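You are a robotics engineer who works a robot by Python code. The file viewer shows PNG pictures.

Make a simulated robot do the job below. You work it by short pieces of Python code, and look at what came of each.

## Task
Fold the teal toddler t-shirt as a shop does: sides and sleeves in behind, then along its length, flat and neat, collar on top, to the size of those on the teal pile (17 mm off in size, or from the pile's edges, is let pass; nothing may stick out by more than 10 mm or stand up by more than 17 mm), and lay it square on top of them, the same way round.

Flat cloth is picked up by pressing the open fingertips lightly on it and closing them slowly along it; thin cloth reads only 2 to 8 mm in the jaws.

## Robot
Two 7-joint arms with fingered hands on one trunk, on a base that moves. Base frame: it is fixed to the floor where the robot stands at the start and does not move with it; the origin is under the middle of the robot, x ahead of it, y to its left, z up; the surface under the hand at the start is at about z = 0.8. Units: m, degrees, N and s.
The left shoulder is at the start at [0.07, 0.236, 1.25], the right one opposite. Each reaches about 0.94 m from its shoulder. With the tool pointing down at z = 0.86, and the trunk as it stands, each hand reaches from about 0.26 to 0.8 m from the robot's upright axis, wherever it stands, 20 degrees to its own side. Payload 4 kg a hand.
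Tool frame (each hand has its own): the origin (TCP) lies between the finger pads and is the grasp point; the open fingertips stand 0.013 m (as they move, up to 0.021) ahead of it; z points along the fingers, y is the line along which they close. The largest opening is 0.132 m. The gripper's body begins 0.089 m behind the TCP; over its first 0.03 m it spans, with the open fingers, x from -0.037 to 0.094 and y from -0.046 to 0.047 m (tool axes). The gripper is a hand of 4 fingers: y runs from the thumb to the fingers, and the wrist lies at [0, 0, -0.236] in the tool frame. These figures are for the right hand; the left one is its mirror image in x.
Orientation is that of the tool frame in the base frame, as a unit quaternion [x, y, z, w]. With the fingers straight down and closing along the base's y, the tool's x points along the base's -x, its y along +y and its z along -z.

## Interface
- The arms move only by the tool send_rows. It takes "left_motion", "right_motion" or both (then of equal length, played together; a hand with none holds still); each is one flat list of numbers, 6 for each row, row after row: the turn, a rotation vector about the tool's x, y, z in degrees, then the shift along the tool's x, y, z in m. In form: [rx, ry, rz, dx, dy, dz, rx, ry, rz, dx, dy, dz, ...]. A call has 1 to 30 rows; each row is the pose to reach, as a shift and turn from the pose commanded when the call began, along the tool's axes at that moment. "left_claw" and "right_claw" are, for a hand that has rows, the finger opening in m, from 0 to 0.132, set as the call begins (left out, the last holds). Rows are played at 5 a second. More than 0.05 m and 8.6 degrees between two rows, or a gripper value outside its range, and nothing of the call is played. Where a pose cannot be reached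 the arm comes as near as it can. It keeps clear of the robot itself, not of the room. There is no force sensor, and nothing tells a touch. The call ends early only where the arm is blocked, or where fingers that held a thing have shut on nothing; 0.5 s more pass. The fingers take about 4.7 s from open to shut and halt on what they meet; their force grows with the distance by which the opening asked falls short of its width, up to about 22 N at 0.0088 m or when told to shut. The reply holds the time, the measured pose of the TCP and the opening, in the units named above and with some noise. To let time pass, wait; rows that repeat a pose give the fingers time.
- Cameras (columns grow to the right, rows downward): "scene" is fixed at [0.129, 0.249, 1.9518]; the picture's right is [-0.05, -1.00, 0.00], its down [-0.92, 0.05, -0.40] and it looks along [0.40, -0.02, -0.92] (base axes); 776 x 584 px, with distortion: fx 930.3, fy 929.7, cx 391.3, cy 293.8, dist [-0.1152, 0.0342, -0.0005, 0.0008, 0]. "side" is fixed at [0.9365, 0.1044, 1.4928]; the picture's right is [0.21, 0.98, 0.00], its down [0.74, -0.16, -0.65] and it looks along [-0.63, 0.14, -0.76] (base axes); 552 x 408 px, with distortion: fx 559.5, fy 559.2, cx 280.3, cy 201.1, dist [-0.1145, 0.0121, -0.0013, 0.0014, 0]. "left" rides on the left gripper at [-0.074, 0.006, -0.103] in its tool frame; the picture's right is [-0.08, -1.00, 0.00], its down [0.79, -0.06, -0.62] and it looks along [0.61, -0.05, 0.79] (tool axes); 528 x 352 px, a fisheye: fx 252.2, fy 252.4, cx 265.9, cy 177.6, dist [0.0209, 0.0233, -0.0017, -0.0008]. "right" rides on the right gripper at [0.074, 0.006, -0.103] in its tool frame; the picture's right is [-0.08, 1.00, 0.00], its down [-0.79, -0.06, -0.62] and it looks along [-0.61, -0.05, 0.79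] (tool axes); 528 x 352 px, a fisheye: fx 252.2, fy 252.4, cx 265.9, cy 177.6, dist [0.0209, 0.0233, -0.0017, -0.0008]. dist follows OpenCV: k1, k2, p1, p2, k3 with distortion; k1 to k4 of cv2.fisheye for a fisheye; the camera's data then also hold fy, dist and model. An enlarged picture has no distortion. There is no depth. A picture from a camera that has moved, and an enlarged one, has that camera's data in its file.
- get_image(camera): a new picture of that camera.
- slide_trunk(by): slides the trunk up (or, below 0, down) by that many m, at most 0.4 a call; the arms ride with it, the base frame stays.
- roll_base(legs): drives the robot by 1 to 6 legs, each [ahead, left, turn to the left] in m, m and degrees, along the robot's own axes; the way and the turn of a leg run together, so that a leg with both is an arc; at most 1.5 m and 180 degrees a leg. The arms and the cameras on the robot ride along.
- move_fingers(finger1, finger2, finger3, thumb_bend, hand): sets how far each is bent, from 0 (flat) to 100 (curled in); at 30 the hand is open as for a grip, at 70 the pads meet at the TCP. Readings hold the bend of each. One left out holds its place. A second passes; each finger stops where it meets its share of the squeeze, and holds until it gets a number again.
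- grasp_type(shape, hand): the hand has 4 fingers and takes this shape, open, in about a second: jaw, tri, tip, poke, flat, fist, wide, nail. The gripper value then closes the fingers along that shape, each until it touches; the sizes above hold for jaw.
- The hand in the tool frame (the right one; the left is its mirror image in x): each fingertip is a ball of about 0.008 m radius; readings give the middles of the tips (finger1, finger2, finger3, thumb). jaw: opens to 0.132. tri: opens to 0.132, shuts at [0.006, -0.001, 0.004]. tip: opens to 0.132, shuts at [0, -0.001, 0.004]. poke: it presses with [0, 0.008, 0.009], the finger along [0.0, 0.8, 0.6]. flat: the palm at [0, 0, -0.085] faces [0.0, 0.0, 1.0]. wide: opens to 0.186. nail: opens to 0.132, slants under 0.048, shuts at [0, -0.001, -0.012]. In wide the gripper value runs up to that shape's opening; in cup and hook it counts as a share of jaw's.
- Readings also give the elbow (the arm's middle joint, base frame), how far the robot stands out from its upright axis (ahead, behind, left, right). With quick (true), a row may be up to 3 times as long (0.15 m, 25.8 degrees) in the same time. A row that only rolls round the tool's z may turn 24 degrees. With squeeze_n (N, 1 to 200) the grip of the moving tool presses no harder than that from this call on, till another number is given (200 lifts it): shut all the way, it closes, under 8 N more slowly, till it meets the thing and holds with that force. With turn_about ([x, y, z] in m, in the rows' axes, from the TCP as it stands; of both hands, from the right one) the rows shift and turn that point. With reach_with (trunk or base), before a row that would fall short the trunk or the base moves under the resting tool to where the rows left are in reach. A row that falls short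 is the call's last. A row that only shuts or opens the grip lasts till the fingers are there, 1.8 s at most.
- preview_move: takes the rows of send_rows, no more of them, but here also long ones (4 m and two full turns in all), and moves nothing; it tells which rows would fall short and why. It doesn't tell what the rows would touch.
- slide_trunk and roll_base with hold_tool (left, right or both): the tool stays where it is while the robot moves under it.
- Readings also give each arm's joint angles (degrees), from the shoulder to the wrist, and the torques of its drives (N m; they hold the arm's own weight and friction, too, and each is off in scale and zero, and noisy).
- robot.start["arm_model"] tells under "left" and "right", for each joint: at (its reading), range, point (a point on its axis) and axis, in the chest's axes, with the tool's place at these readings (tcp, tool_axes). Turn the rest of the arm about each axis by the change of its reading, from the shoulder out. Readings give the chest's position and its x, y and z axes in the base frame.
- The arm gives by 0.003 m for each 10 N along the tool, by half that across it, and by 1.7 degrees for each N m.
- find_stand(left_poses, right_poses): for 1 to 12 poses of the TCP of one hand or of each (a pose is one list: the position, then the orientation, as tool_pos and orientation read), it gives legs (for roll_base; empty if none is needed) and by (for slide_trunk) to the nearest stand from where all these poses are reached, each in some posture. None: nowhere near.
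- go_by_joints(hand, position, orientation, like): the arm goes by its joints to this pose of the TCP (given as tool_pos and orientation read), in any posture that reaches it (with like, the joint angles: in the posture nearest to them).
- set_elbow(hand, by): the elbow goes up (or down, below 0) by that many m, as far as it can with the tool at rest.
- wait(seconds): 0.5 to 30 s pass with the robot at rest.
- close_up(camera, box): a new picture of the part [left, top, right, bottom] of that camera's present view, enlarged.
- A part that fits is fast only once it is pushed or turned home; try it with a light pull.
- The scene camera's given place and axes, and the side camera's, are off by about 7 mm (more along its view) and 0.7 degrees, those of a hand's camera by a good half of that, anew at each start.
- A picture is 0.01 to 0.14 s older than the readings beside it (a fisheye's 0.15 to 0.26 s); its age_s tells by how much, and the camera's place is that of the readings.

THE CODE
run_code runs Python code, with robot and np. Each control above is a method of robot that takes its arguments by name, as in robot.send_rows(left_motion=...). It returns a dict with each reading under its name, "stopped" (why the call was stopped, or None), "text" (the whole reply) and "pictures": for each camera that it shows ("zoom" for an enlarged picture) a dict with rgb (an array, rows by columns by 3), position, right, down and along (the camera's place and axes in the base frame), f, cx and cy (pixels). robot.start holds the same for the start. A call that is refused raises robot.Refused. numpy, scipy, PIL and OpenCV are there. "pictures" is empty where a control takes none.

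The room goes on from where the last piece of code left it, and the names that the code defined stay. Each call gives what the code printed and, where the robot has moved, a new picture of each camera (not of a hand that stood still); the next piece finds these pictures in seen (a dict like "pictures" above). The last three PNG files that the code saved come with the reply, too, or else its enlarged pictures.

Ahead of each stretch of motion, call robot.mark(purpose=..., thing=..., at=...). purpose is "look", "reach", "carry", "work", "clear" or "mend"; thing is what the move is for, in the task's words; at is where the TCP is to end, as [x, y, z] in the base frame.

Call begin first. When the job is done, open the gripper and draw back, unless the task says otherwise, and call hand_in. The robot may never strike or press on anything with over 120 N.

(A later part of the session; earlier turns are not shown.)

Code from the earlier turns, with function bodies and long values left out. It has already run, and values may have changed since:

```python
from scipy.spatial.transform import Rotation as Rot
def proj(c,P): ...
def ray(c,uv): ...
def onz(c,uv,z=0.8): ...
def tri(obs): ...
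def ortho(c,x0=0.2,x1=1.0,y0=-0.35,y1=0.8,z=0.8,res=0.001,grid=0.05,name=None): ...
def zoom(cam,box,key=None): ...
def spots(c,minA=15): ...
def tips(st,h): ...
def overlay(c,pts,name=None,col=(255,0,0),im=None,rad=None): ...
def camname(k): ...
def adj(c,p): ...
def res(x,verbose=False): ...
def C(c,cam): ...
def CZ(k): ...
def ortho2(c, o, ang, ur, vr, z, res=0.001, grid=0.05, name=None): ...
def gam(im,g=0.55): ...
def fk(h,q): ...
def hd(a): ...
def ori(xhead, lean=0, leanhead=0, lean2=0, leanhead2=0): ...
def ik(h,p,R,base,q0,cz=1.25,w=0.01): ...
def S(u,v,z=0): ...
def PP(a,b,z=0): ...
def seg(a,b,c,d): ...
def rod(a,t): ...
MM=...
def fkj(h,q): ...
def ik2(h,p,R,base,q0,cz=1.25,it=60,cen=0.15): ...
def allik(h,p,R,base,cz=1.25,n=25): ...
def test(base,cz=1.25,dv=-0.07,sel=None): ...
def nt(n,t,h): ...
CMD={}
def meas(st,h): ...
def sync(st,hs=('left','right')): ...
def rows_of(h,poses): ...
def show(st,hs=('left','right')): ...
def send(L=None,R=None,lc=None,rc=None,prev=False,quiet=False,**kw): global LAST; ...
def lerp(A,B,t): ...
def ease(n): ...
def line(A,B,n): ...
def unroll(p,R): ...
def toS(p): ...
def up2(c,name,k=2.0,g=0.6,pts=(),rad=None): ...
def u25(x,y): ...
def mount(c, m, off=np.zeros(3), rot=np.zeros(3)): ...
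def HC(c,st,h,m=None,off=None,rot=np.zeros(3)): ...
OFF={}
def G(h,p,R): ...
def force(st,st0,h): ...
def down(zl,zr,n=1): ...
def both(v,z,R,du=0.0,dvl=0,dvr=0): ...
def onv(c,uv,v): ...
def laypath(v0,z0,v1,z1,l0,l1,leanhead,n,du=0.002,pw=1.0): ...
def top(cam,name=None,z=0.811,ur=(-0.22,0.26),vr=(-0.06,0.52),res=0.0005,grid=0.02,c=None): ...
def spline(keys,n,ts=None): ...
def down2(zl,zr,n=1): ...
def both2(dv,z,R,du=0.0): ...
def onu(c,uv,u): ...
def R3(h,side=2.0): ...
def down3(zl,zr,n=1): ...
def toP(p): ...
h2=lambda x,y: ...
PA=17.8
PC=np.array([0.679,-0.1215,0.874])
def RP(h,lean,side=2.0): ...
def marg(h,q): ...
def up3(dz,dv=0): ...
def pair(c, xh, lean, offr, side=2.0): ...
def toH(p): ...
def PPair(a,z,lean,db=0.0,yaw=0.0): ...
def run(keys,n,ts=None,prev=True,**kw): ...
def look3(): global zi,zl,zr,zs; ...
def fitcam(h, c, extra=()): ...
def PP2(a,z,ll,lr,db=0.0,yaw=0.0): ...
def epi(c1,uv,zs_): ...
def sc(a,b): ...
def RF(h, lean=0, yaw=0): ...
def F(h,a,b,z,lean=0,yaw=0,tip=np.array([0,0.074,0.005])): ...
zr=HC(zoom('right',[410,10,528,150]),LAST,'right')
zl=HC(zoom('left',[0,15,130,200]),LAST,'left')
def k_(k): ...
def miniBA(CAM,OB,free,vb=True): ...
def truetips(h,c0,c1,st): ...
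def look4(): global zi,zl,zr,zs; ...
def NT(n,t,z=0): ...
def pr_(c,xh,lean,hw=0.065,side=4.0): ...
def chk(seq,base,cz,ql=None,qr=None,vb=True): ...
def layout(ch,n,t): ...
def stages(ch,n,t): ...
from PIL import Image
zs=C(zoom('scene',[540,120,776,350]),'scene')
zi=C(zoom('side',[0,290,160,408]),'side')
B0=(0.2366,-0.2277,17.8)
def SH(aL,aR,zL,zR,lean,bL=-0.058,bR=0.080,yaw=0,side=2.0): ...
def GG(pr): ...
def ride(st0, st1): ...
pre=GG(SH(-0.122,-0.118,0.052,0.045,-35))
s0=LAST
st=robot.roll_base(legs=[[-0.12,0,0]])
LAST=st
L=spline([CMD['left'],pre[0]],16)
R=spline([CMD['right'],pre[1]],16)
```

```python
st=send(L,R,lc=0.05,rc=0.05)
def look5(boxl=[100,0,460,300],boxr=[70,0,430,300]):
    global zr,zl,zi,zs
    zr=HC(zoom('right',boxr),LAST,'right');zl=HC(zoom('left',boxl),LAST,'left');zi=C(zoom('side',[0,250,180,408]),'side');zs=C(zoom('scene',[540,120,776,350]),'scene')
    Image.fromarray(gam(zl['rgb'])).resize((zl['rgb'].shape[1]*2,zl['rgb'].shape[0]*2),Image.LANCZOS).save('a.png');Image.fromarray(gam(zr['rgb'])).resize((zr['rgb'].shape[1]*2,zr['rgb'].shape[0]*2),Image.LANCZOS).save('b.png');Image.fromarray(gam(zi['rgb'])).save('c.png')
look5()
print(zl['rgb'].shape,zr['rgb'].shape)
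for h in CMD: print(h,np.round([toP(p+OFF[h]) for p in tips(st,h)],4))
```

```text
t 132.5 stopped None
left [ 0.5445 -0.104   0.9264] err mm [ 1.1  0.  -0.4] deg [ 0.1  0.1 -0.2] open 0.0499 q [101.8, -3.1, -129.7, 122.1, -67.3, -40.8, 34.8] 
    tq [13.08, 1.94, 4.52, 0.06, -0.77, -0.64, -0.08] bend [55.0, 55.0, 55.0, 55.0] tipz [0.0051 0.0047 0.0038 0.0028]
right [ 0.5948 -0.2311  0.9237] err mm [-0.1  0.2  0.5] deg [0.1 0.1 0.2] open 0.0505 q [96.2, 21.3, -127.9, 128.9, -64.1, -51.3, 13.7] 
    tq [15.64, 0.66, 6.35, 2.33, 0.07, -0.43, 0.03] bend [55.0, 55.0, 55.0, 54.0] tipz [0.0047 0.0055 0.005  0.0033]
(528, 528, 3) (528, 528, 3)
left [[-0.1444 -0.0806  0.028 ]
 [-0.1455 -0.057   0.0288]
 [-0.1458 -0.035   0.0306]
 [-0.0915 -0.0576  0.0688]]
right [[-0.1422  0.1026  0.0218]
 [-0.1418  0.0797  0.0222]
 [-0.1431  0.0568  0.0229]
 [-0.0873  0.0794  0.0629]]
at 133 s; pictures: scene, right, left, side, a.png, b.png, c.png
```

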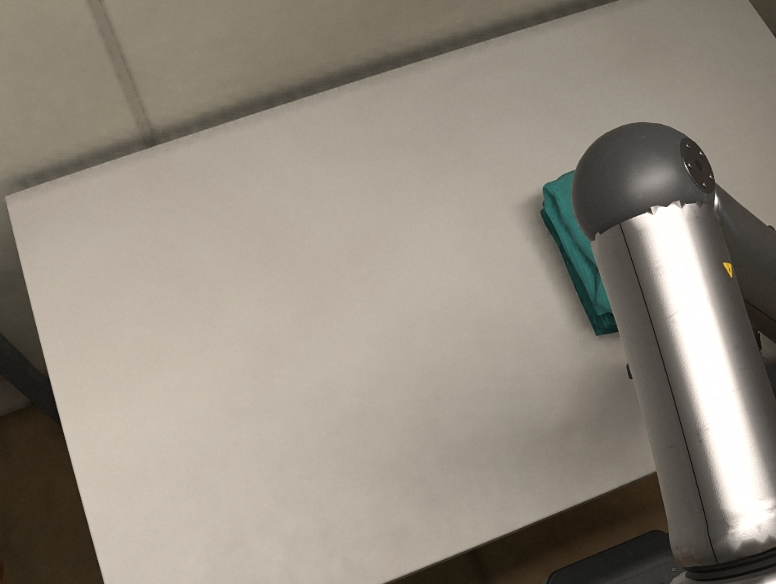

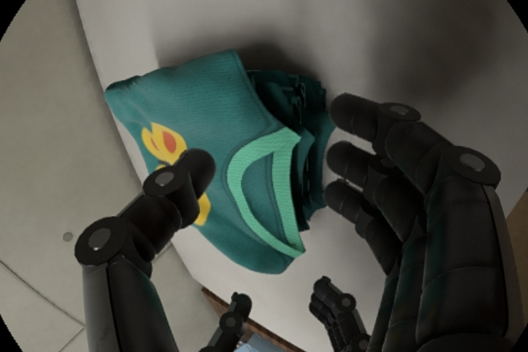

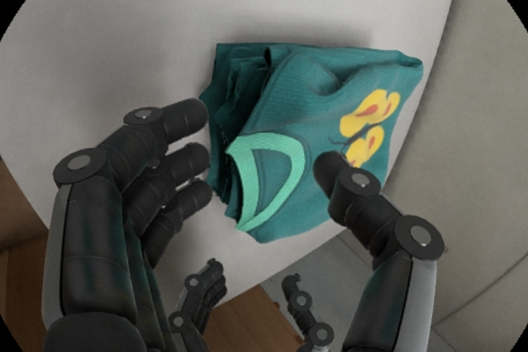

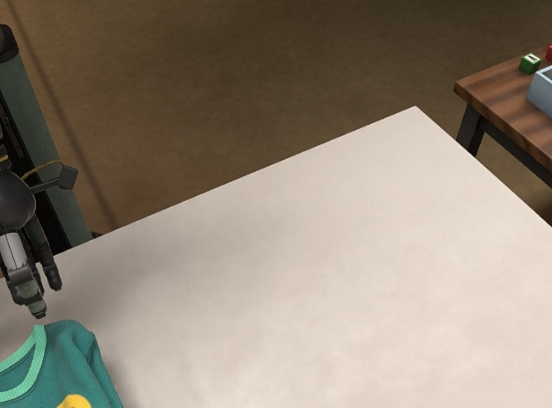

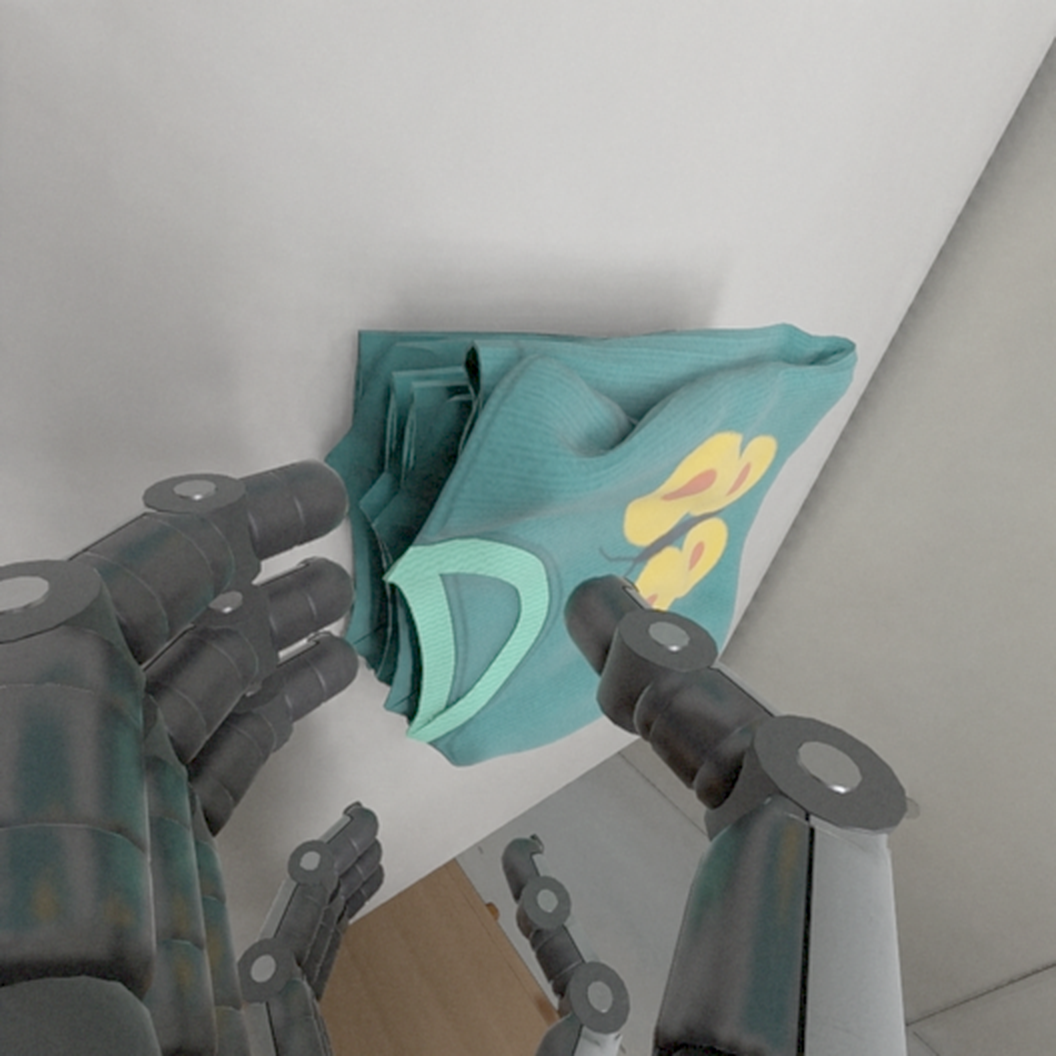

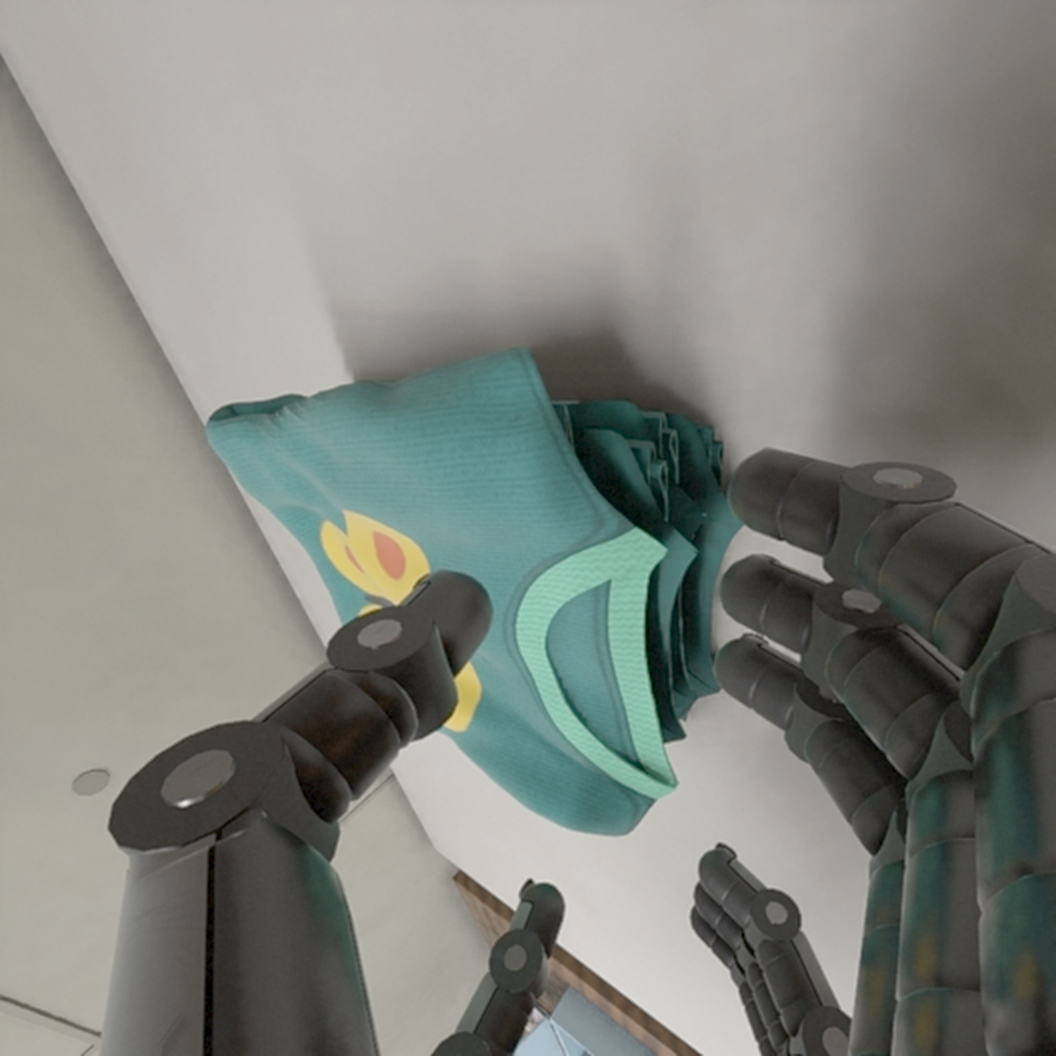

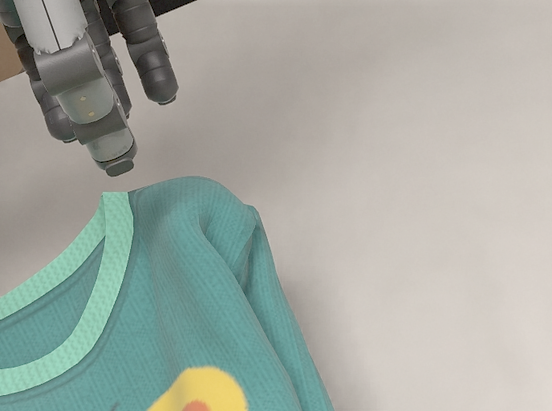

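```python
def T2(l,r,s=2.):
    o=tri([(zl,(np.array(l)+.5)/s-.5),(zr,(np.array(r)+.5)/s-.5)]);return o
for nm,l,r in[('tipL',(386,578),(676,784)),('tipR',(412,740),(667,551)),('baseL',(412,546),(655,798)),('baseR',(430,742),(638,527)),('pileR',(385,709),(697,547)),('pileL',(362,506),(682,737)),('vL',(440,575),(640,769)),('vR',(424,727),(612,579))]:
    o=T2(l,r);print(nm,np.round(toP(o[0]),4),np.round(o[1],4))
```

```text
tipL [-0.1192 -0.0388  0.0087] [[-1.8  0. ]
 [-1.3 -0.1]]
tipR [-0.1049  0.0657 -0.0022] [[-3.4  0.2]
 [-5.   0.2]]
baseL [-0.1117 -0.0506  0.0127] [[-1.2 -0. ]
 [-0.8 -0. ]]
baseR [-0.0951  0.0723 -0.0011] [[-3.1 -0. ]
 [-4.7  0.3]]
pileR [-0.1084  0.0589 -0.0199] [[-2.1  0.2]
 [-2.9 -0. ]]
pileL [-0.1093 -0.0474 -0.0221] [[ 2.2 -0. ]
 [ 1.6  0.2]]
vL [-0.1023 -0.0368  0.0122] [[-3.3 -0.2]
 [-2.5  0.1]]
vR [-0.0949  0.0557  0.0042] [[ 3.4  0.2]
 [ 4.8 -0.2]]
at 133 s; pictures: none, as the robot has not moved
```

```python
def SHp(aL,aR,zL,zR,lean=-35,**k):
    # a,z: the pinch point (5 mm ahead of the TCP)
    o=SH(aL,aR,zL,zR,lean,**k)
    return tuple((p-R.apply([0,0,0.005]),R) for p,R in o)
k1=GG(SHp(-0.104,-0.094,0.017,0.010));k2=GG(SHp(-0.070,-0.065,0.016,0.0095))
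robot.mark(purpose='mend',thing='teal t-shirt shoulders',at=[float(x) for x in k2[0][0]])
st=run([k1,k2],10)
look5()
for h in CMD: print(h,np.round([toP(p+OFF[h]) for p in tips(st,h)],4))
```

```text
t 134.9 stopped None
left [ 0.5909 -0.089   0.8946] err mm [ 0.8 -0.1 -0.3] deg [ 0.1  0.1 -0.2] open 0.0499 q [94.1, 4.9, -127.5, 111.8, -60.9, -43.7, 15.3] 
    tq [14.59, 0.75, 5.1, 0.41, -0.16, -0.9, -0.04] bend [55.0, 55.0, 55.0, 55.0] tipz [0.0051 0.0047 0.0038 0.0028]
right [ 0.6419 -0.2155  0.8926] err mm [-0.8  0.7  0.8] deg [-0.   0.2  0.2] open 0.0508 q [91.5, 25.9, -126.6, 118.3, -51.4, -49.6, -6.5] 
    tq [17.85, 0.68, 7.24, 2.02, 0.66, -0.64, -0.01] bend [55.0, 55.0, 55.0, 54.0] tipz [0.0047 0.0055 0.0046 0.0033]
left [[-0.0956 -0.0807 -0.0038]
 [-0.0967 -0.0571 -0.003 ]
 [-0.097  -0.0351 -0.0012]
 [-0.0427 -0.0577  0.037 ]]
right [[-0.0926  0.1022 -0.0092]
 [-0.0923  0.0793 -0.0089]
 [-0.0939  0.0566 -0.0079]
 [-0.0377  0.0789  0.0317]]
at 135 s; pictures: scene, right, left, side, a.png, b.png, c.png
```

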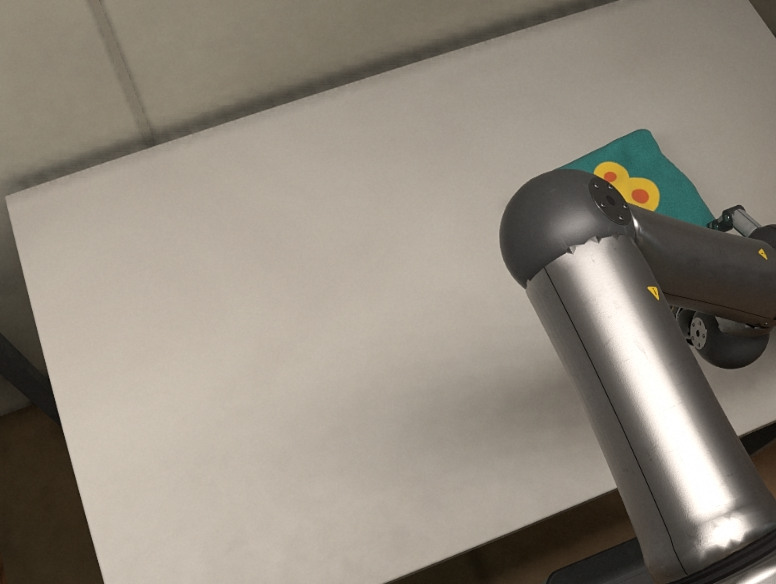

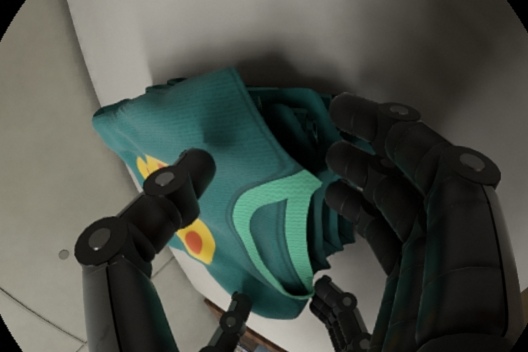

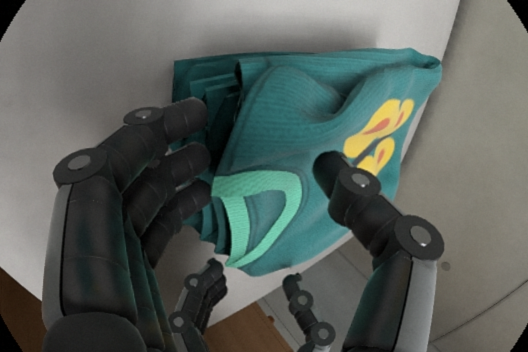

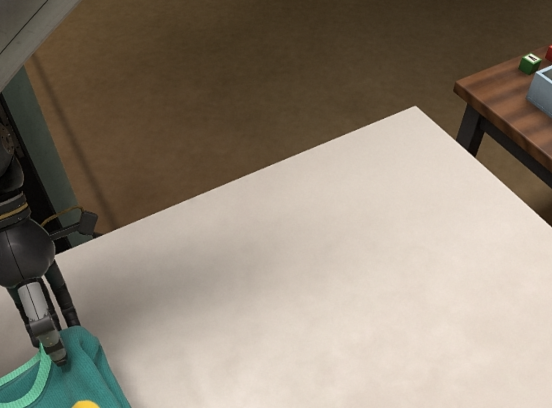

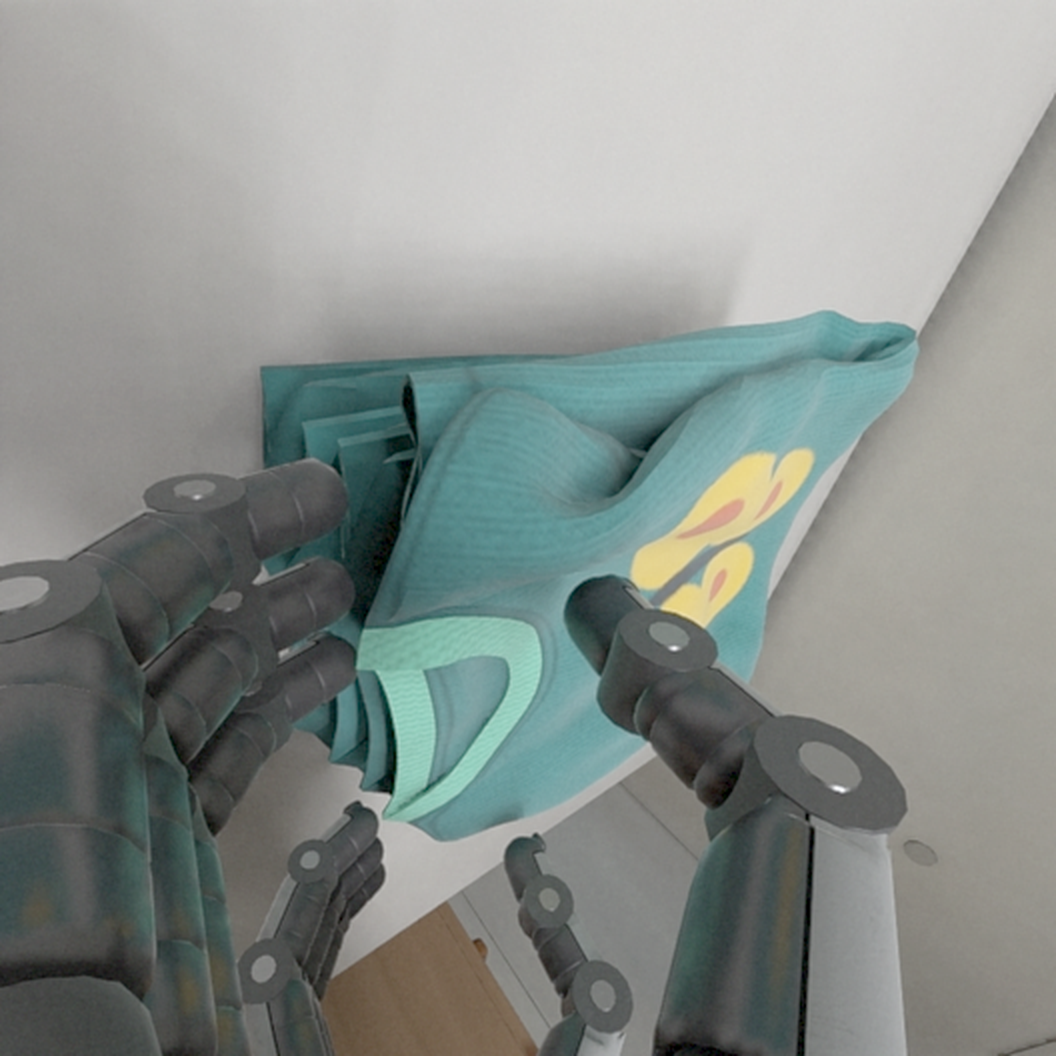

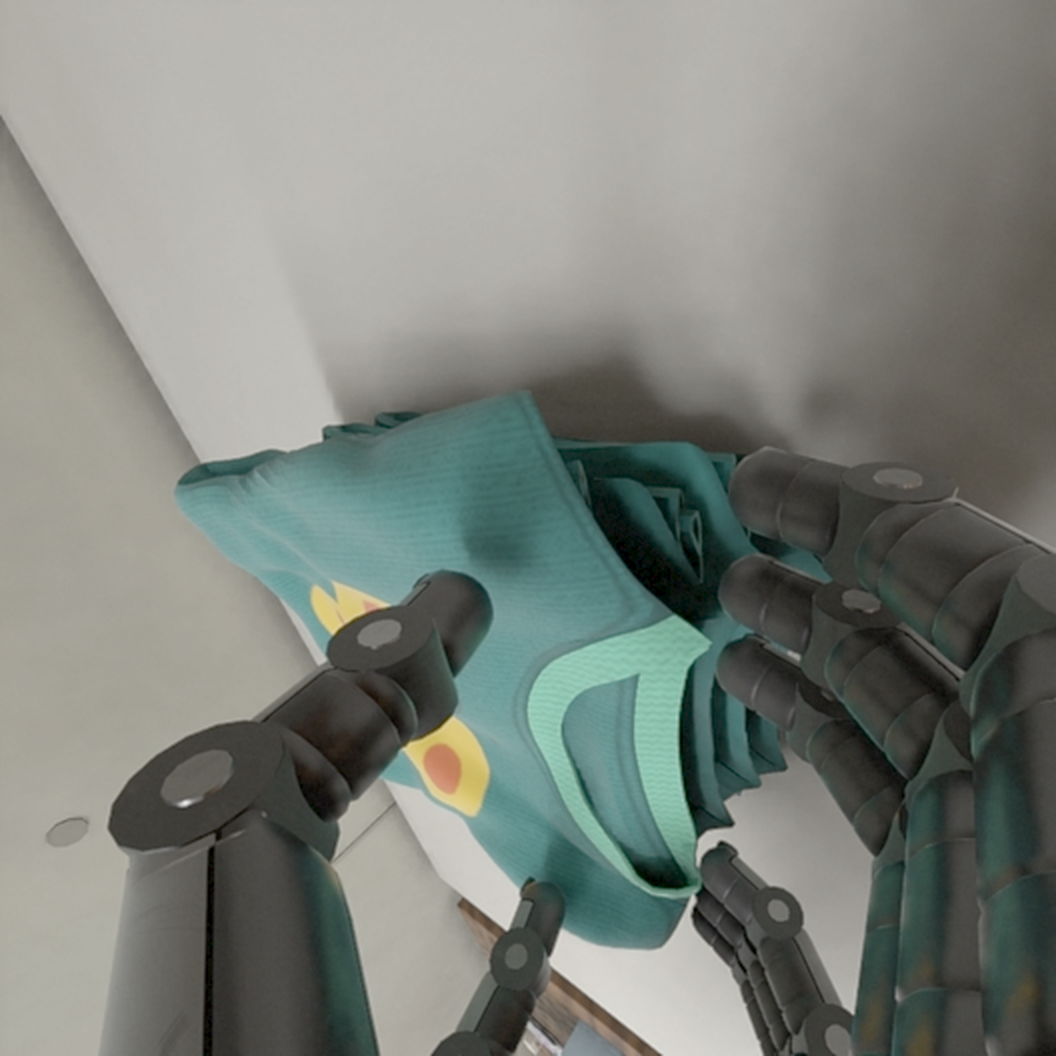

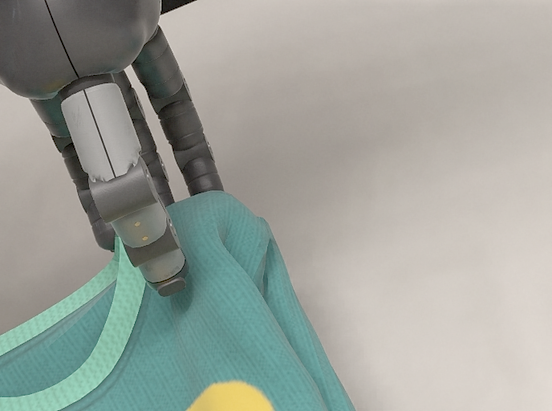

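```python
for nm,l,r in[('tipL',(357,668),(698,886)),('tipR',(386,820),(711,642)),('baseR',(406,822),(668,615)),('vL',(425,670),(672,886)),('vR',(400,808),(640,674))]:
    o=T2(l,r);print(nm,np.round(toP(o[0]),4),np.round(o[1],4).ravel())
# pile's bottom corner in the left camera
print('pile corner now',np.round(toP(onz(zl,(np.array([261,367])+.5)/2-.5,0.808)).ravel(),4))
ortho2(zs,PC,PA,(-0.15,0.17),(-0.15,0.15),0.886,res=0.0004,grid=0.02,name='c.png')
ortho2(zl,PC,PA,(-0.15,0.17),(-0.15,0.15),0.808,res=0.0004,grid=0.02,name='a.png')
ortho2(zr,PC,PA,(-0.15,0.17),(-0.15,0.15),0.808,res=0.0004,grid=0.02,name='b.png')
```

```text
tipL [-0.096  -0.0398  0.0105] [-1.5  0.2 -1.1 -0.2]
tipR [-0.0856  0.0635 -0.0023] [-2.9  0.5 -4.7 -0.3]
baseR [-0.076   0.0701  0.0001] [-1.1  0.1 -1.8 -0. ]
vL [-0.0849 -0.0398  0.0177] [-9.2  0.2 -6.5 -0.2]
vR [-0.0757  0.0526  0.0046] [ 5.  -0.   7.3  0.1]
Traceback (most recent call last):
  File "code91", line 5, in <module>
    print('pile corner now',np.round(toP(onz(zl,(np.array([261,367])+.5)/2-.5,0.808)).ravel(),4))
                                     ~~~^^^^^^^^^^^^^^^^^^^^^^^^^^^^^^^^^^^^^^^^^^^^^
  File "code55", line 7, in toP
    def toP(p): d=np.array(p)-PC;return np.array([d@hd(PA),d@hd(PA-90),d[2]])
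                                                                       ~^^^
IndexError: index 2 is out of bounds for axis 0 with size 1
at 135 s; pictures: none, as the robot has not moved
```

```python
print('pile corner now',np.round(toP(onz(zl,(np.array([261,367])+.5)/2-.5,0.808)[0]),4))
ortho2(zs,PC,PA,(-0.15,0.17),(-0.15,0.15),0.886,res=0.0004,grid=0.02,name='c.png')
ortho2(zl,PC,PA,(-0.15,0.17),(-0.15,0.15),0.808,res=0.0004,grid=0.02,name='a.png')
ortho2(zr,PC,PA,(-0.15,0.17),(-0.15,0.15),0.808,res=0.0004,grid=0.02,name='b.png')
```

```text
pile corner now [-0.0857 -0.0908 -0.066 ]
at 135 s; pictures: c.png, a.png, b.png
```

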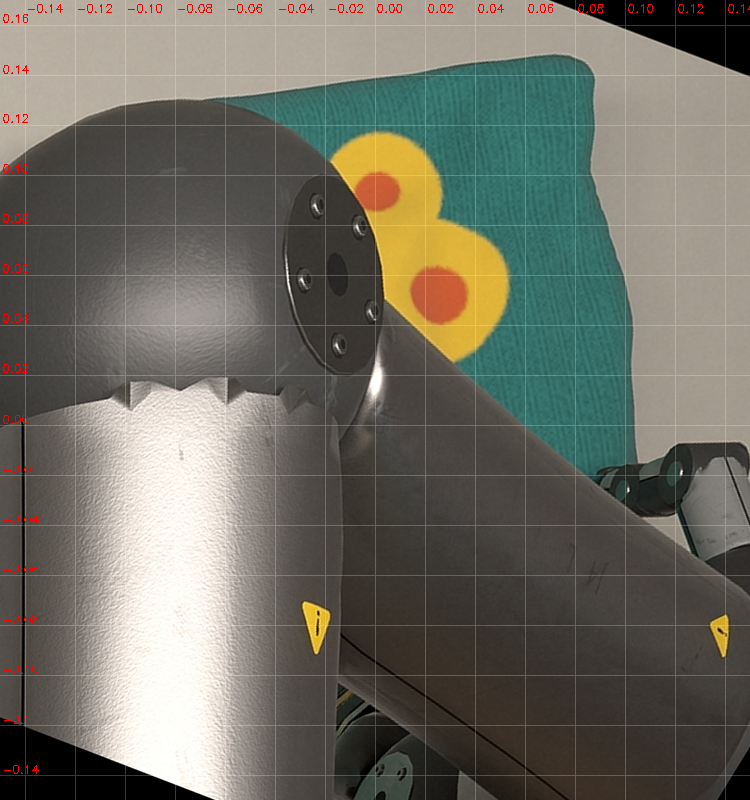

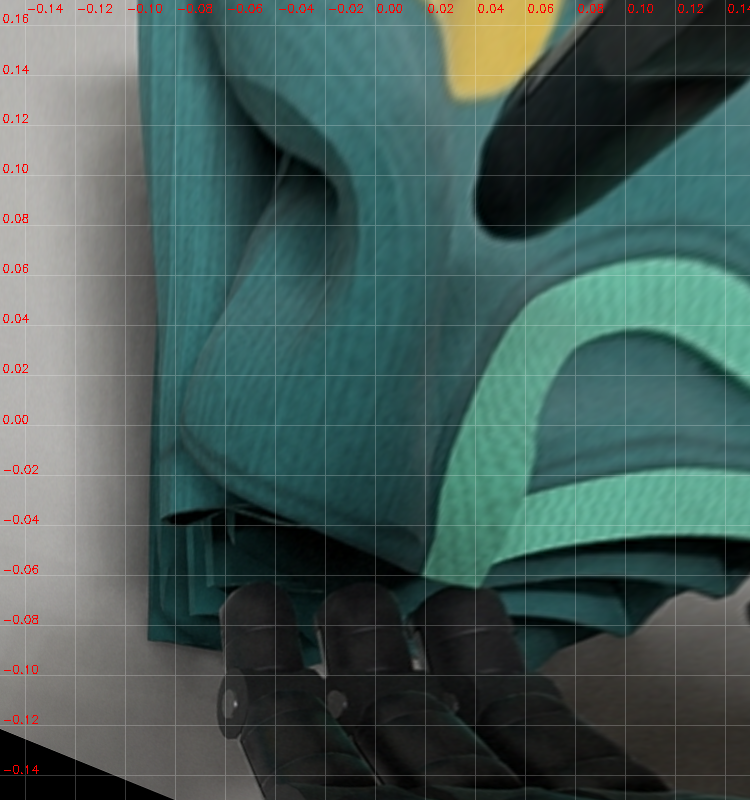

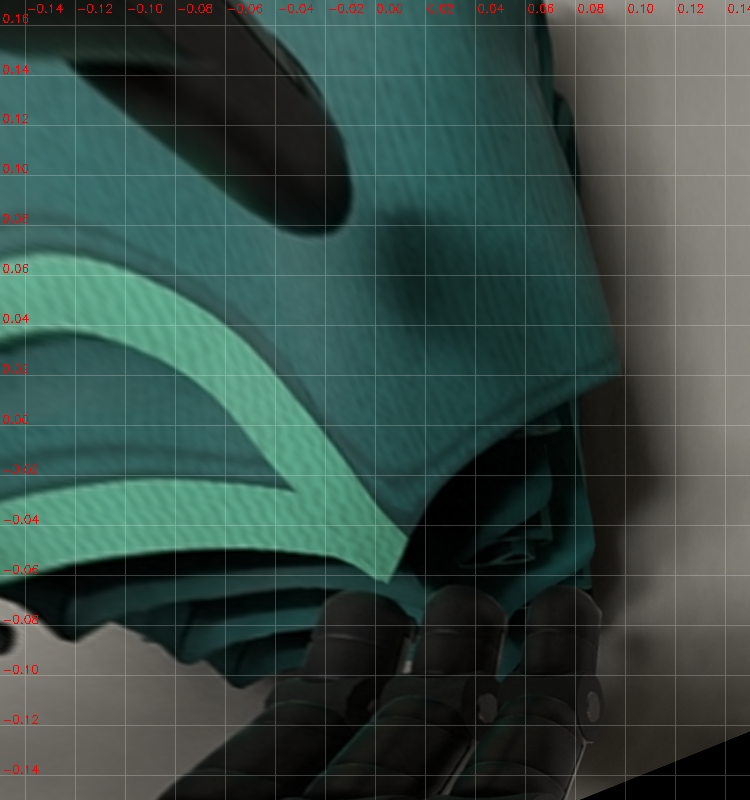

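```python
def SHf(fL,fR,leanL,leanR,op,bL=-0.058,bR=0.080,which='finger'):
    # fL,fR: (a,z) of the middle fingertip (or thumb) at opening op
    out=[]
    for h,f,lean,b,sh in(('left',fL,leanL,bL,180),('right',fR,leanR,bR,0)):
        xh=PA-90;R=ori(xh,lean,xh+90,2.0,xh+sh)
        t=np.array([0,op/2+0.008,0.005]) if which=='finger' else np.array([0,-op/2-0.010,0.0035])
        out.append(G(h,PP(f[0],b,f[1])-R.apply(t),R))
    return tuple(out)
kA=SHf((-0.097,-0.003),(-0.092,-0.008),-31,-27,0.042)
robot.mark(purpose='mend',thing='teal t-shirt shoulders',at=[float(x) for x in kA[0][0]])
st=run([kA],4,lc=0.042,rc=0.042)
look5()
for h in CMD: print(h,np.round([toP(p+OFF[h]) for p in tips(st,h)],4))
```

```text
t 136.4 stopped None
left [ 0.5891 -0.0897  0.8909] err mm [ 0.7 -0.3 -0.1] deg [-0.2 -0.1 -0.2] open 0.0366 q [94.5, 6.7, -126.6, 111.0, -58.6, -39.0, 11.5] 
    tq [14.98, 0.83, 5.44, 0.28, -0.13, -0.72, -0.09] bend [59.0, 59.0, 59.0, 60.0] tipz [0.0053 0.0057 0.0053 0.0027]
right [ 0.642  -0.2159  0.8886] err mm [-0.1  0.5  0.8] deg [ 0.3  0.1 -0.1] open 0.0422 q [92.6, 26.9, -124.3, 115.3, -52.5, -38.2, -8.6] 
    tq [17.32, 0.55, 7.16, 1.88, 0.55, -0.49, -0.04] bend [57.0, 58.0, 57.0, 57.0] tipz [0.0052 0.0051 0.0044 0.0029]
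left [[-0.0934 -0.0818 -0.0028]
 [-0.0937 -0.0575 -0.0023]
 [-0.0941 -0.0345 -0.001 ]
 [-0.0507 -0.0576  0.0271]]
right [[-0.092   0.1021 -0.0084]
 [-0.0919  0.0796 -0.0073]
 [-0.0922  0.0566 -0.0057]
 [-0.0397  0.0801  0.0217]]
at 136 s; pictures: scene, right, left, side, a.png, b.png, c.png
```

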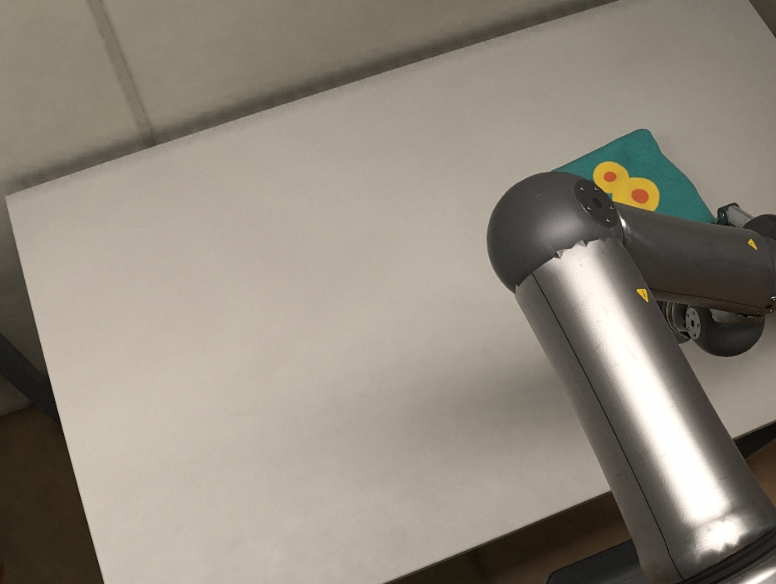

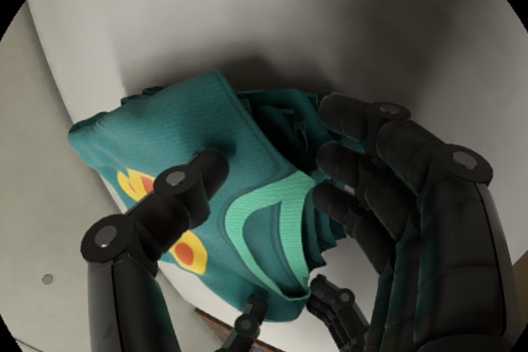

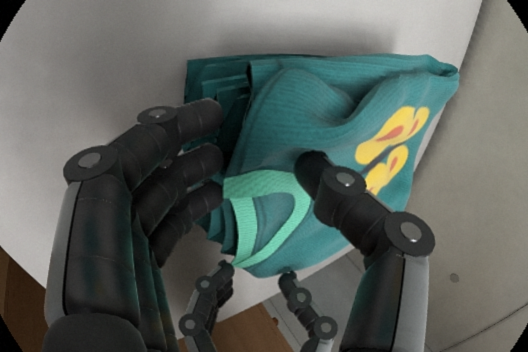

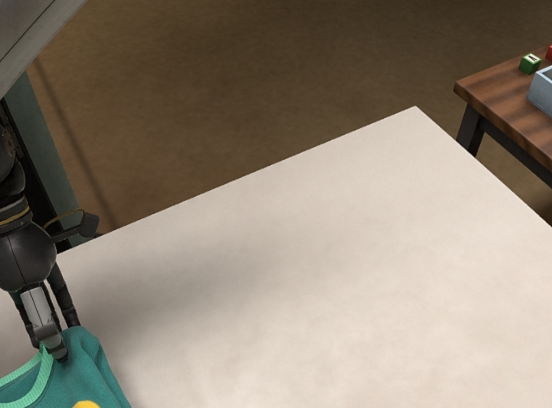

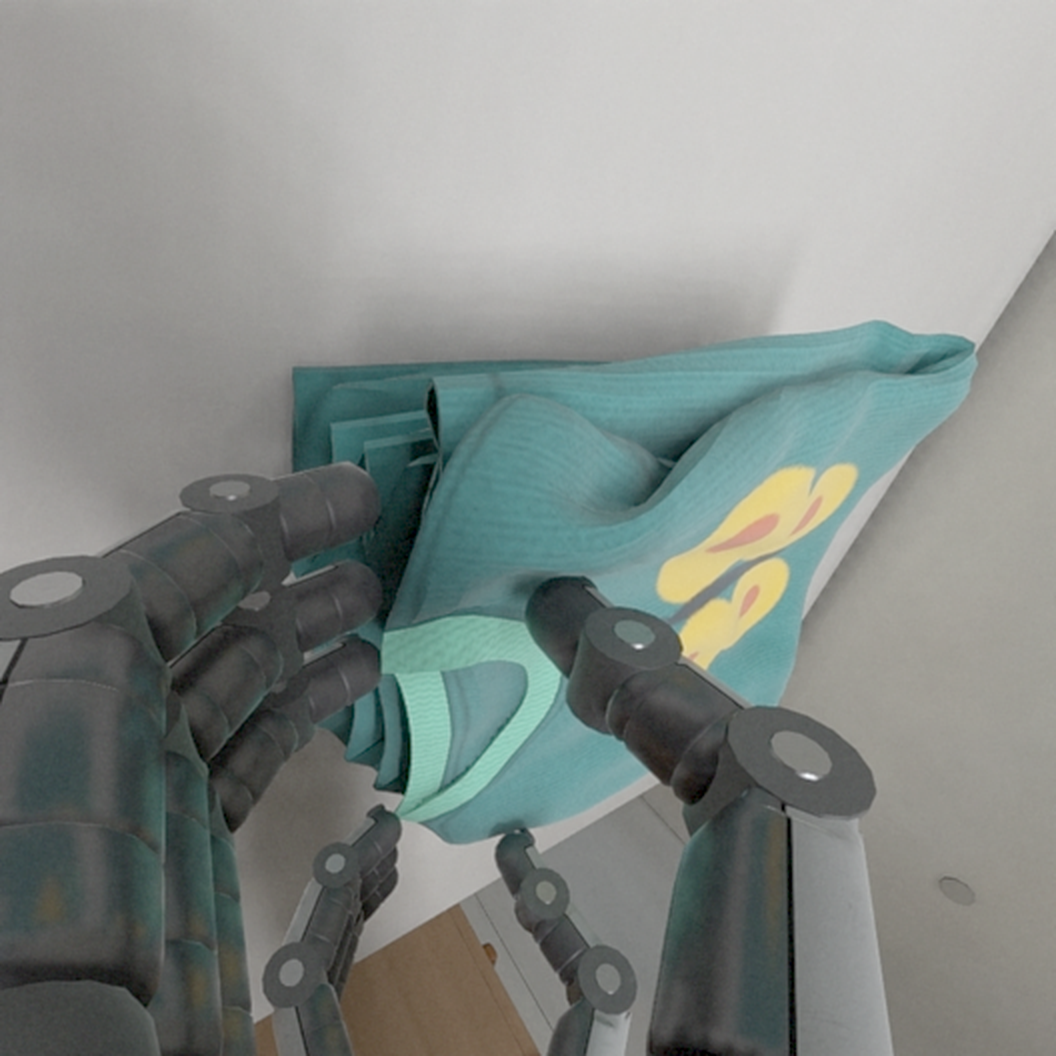

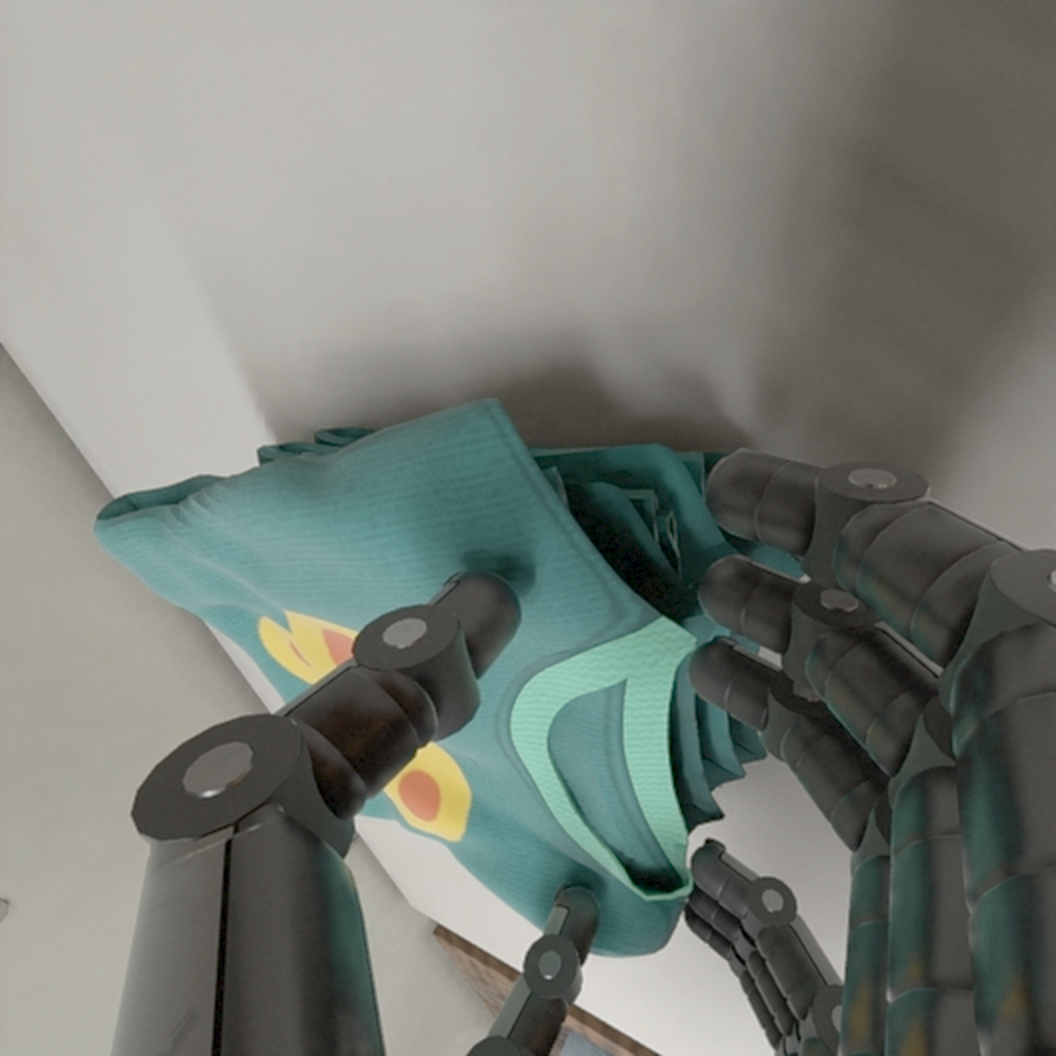

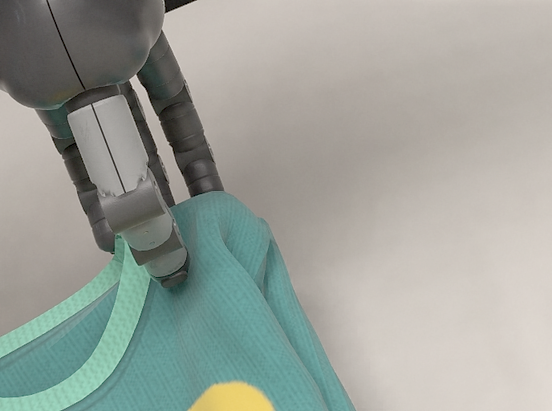

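```python
L=[];R=[]
for i in range(1,10):
    t=0.2*i;te=t+0.15
    opL=max(0.004,0.037-0.028*te);opR=max(0.004,0.042-0.028*te)
    thL=(np.interp(t,[0,0.4,1.2],[-0.0507,-0.053,-0.060]),np.interp(t,[0,0.4],[0.027,0.023]));lL=np.interp(t,[0,0.4],[-31,-28])
    thR=(np.interp(t,[0,0.4,1.4],[-0.040,-0.043,-0.050]),np.interp(t,[0,0.2,0.4],[0.0217,0.018,0.016]));lR=np.interp(t,[0,0.2,0.4],[-27,-24,-22])
    L.append(SHf(thL,thR,lL,lR,opL,which='thumb')[0]);R.append(SHf(thL,thR,lL,lR,opR,which='thumb')[1])
print(np.round([toP(p[0]) for p in L],4));print(np.round([toP(p[0]) for p in R],4))
st=send(L,R,lc=0.0,rc=0.0)
look5()
for h in CMD: print(h,np.round([toP(p+OFF[h]) for p in tips(st,h)],4))
```

```text
[[-0.0759 -0.0582  0.0172]
 [-0.0748 -0.0582  0.0171]
 [-0.074  -0.0582  0.0184]
 [-0.0733 -0.0582  0.0197]
 [-0.0726 -0.0582  0.021 ]
 [-0.074  -0.0582  0.0212]
 [-0.074  -0.0582  0.0212]
 [-0.074  -0.0582  0.0212]
 [-0.074  -0.0582  0.0212]]
[[-0.0624  0.079   0.0148]
 [-0.0616  0.079   0.0147]
 [-0.0604  0.079   0.0158]
 [-0.0592  0.079   0.0168]
 [-0.058   0.079   0.0179]
 [-0.0568  0.079   0.0189]
 [-0.0581  0.079   0.0189]
 [-0.0581  0.079   0.0189]
 [-0.0581  0.079   0.0189]]
t 138.7 stopped None
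left [ 0.5915 -0.0888  0.8956] err mm [ 0.7 -0.1  0.4] deg [ 0.  -0.1 -0.2] open 0.0019 q [95.4, 7.8, -125.3, 110.2, -58.2, -34.5, 9.1] 
    tq [14.49, 0.07, 5.55, -0.14, -0.08, -0.7, -0.09] bend [74.0, 66.0, 73.0, 75.0] tipz [ 0.0014  0.0062  0.0006 -0.0012]
right [ 0.6478 -0.2135  0.8929] err mm [-0.  1. -0.] deg [0.2 0.1 0. ] open 0.0 q [93.7, 27.1, -122.4, 112.2, -54.0, -29.6, -10.5] 
    tq [17.76, 0.64, 7.49, 1.67, 0.48, -0.33, 0.0] bend [73.0, 71.0, 59.0, 70.0] tipz [0.006  0.0074 0.0049 0.0042]
left [[-0.071  -0.0806  0.0186]
 [-0.0812 -0.058   0.0086]
 [-0.0723 -0.0346  0.0207]
 [-0.0713 -0.0581  0.0223]]
right [[-0.0598  0.1016  0.0083]
 [-0.0632  0.079   0.0063]
 [-0.0854  0.0557  0.001 ]
 [-0.0511  0.0786  0.0146]]
at 139 s; pictures: scene, right, left, side, a.png, b.png, c.png
```

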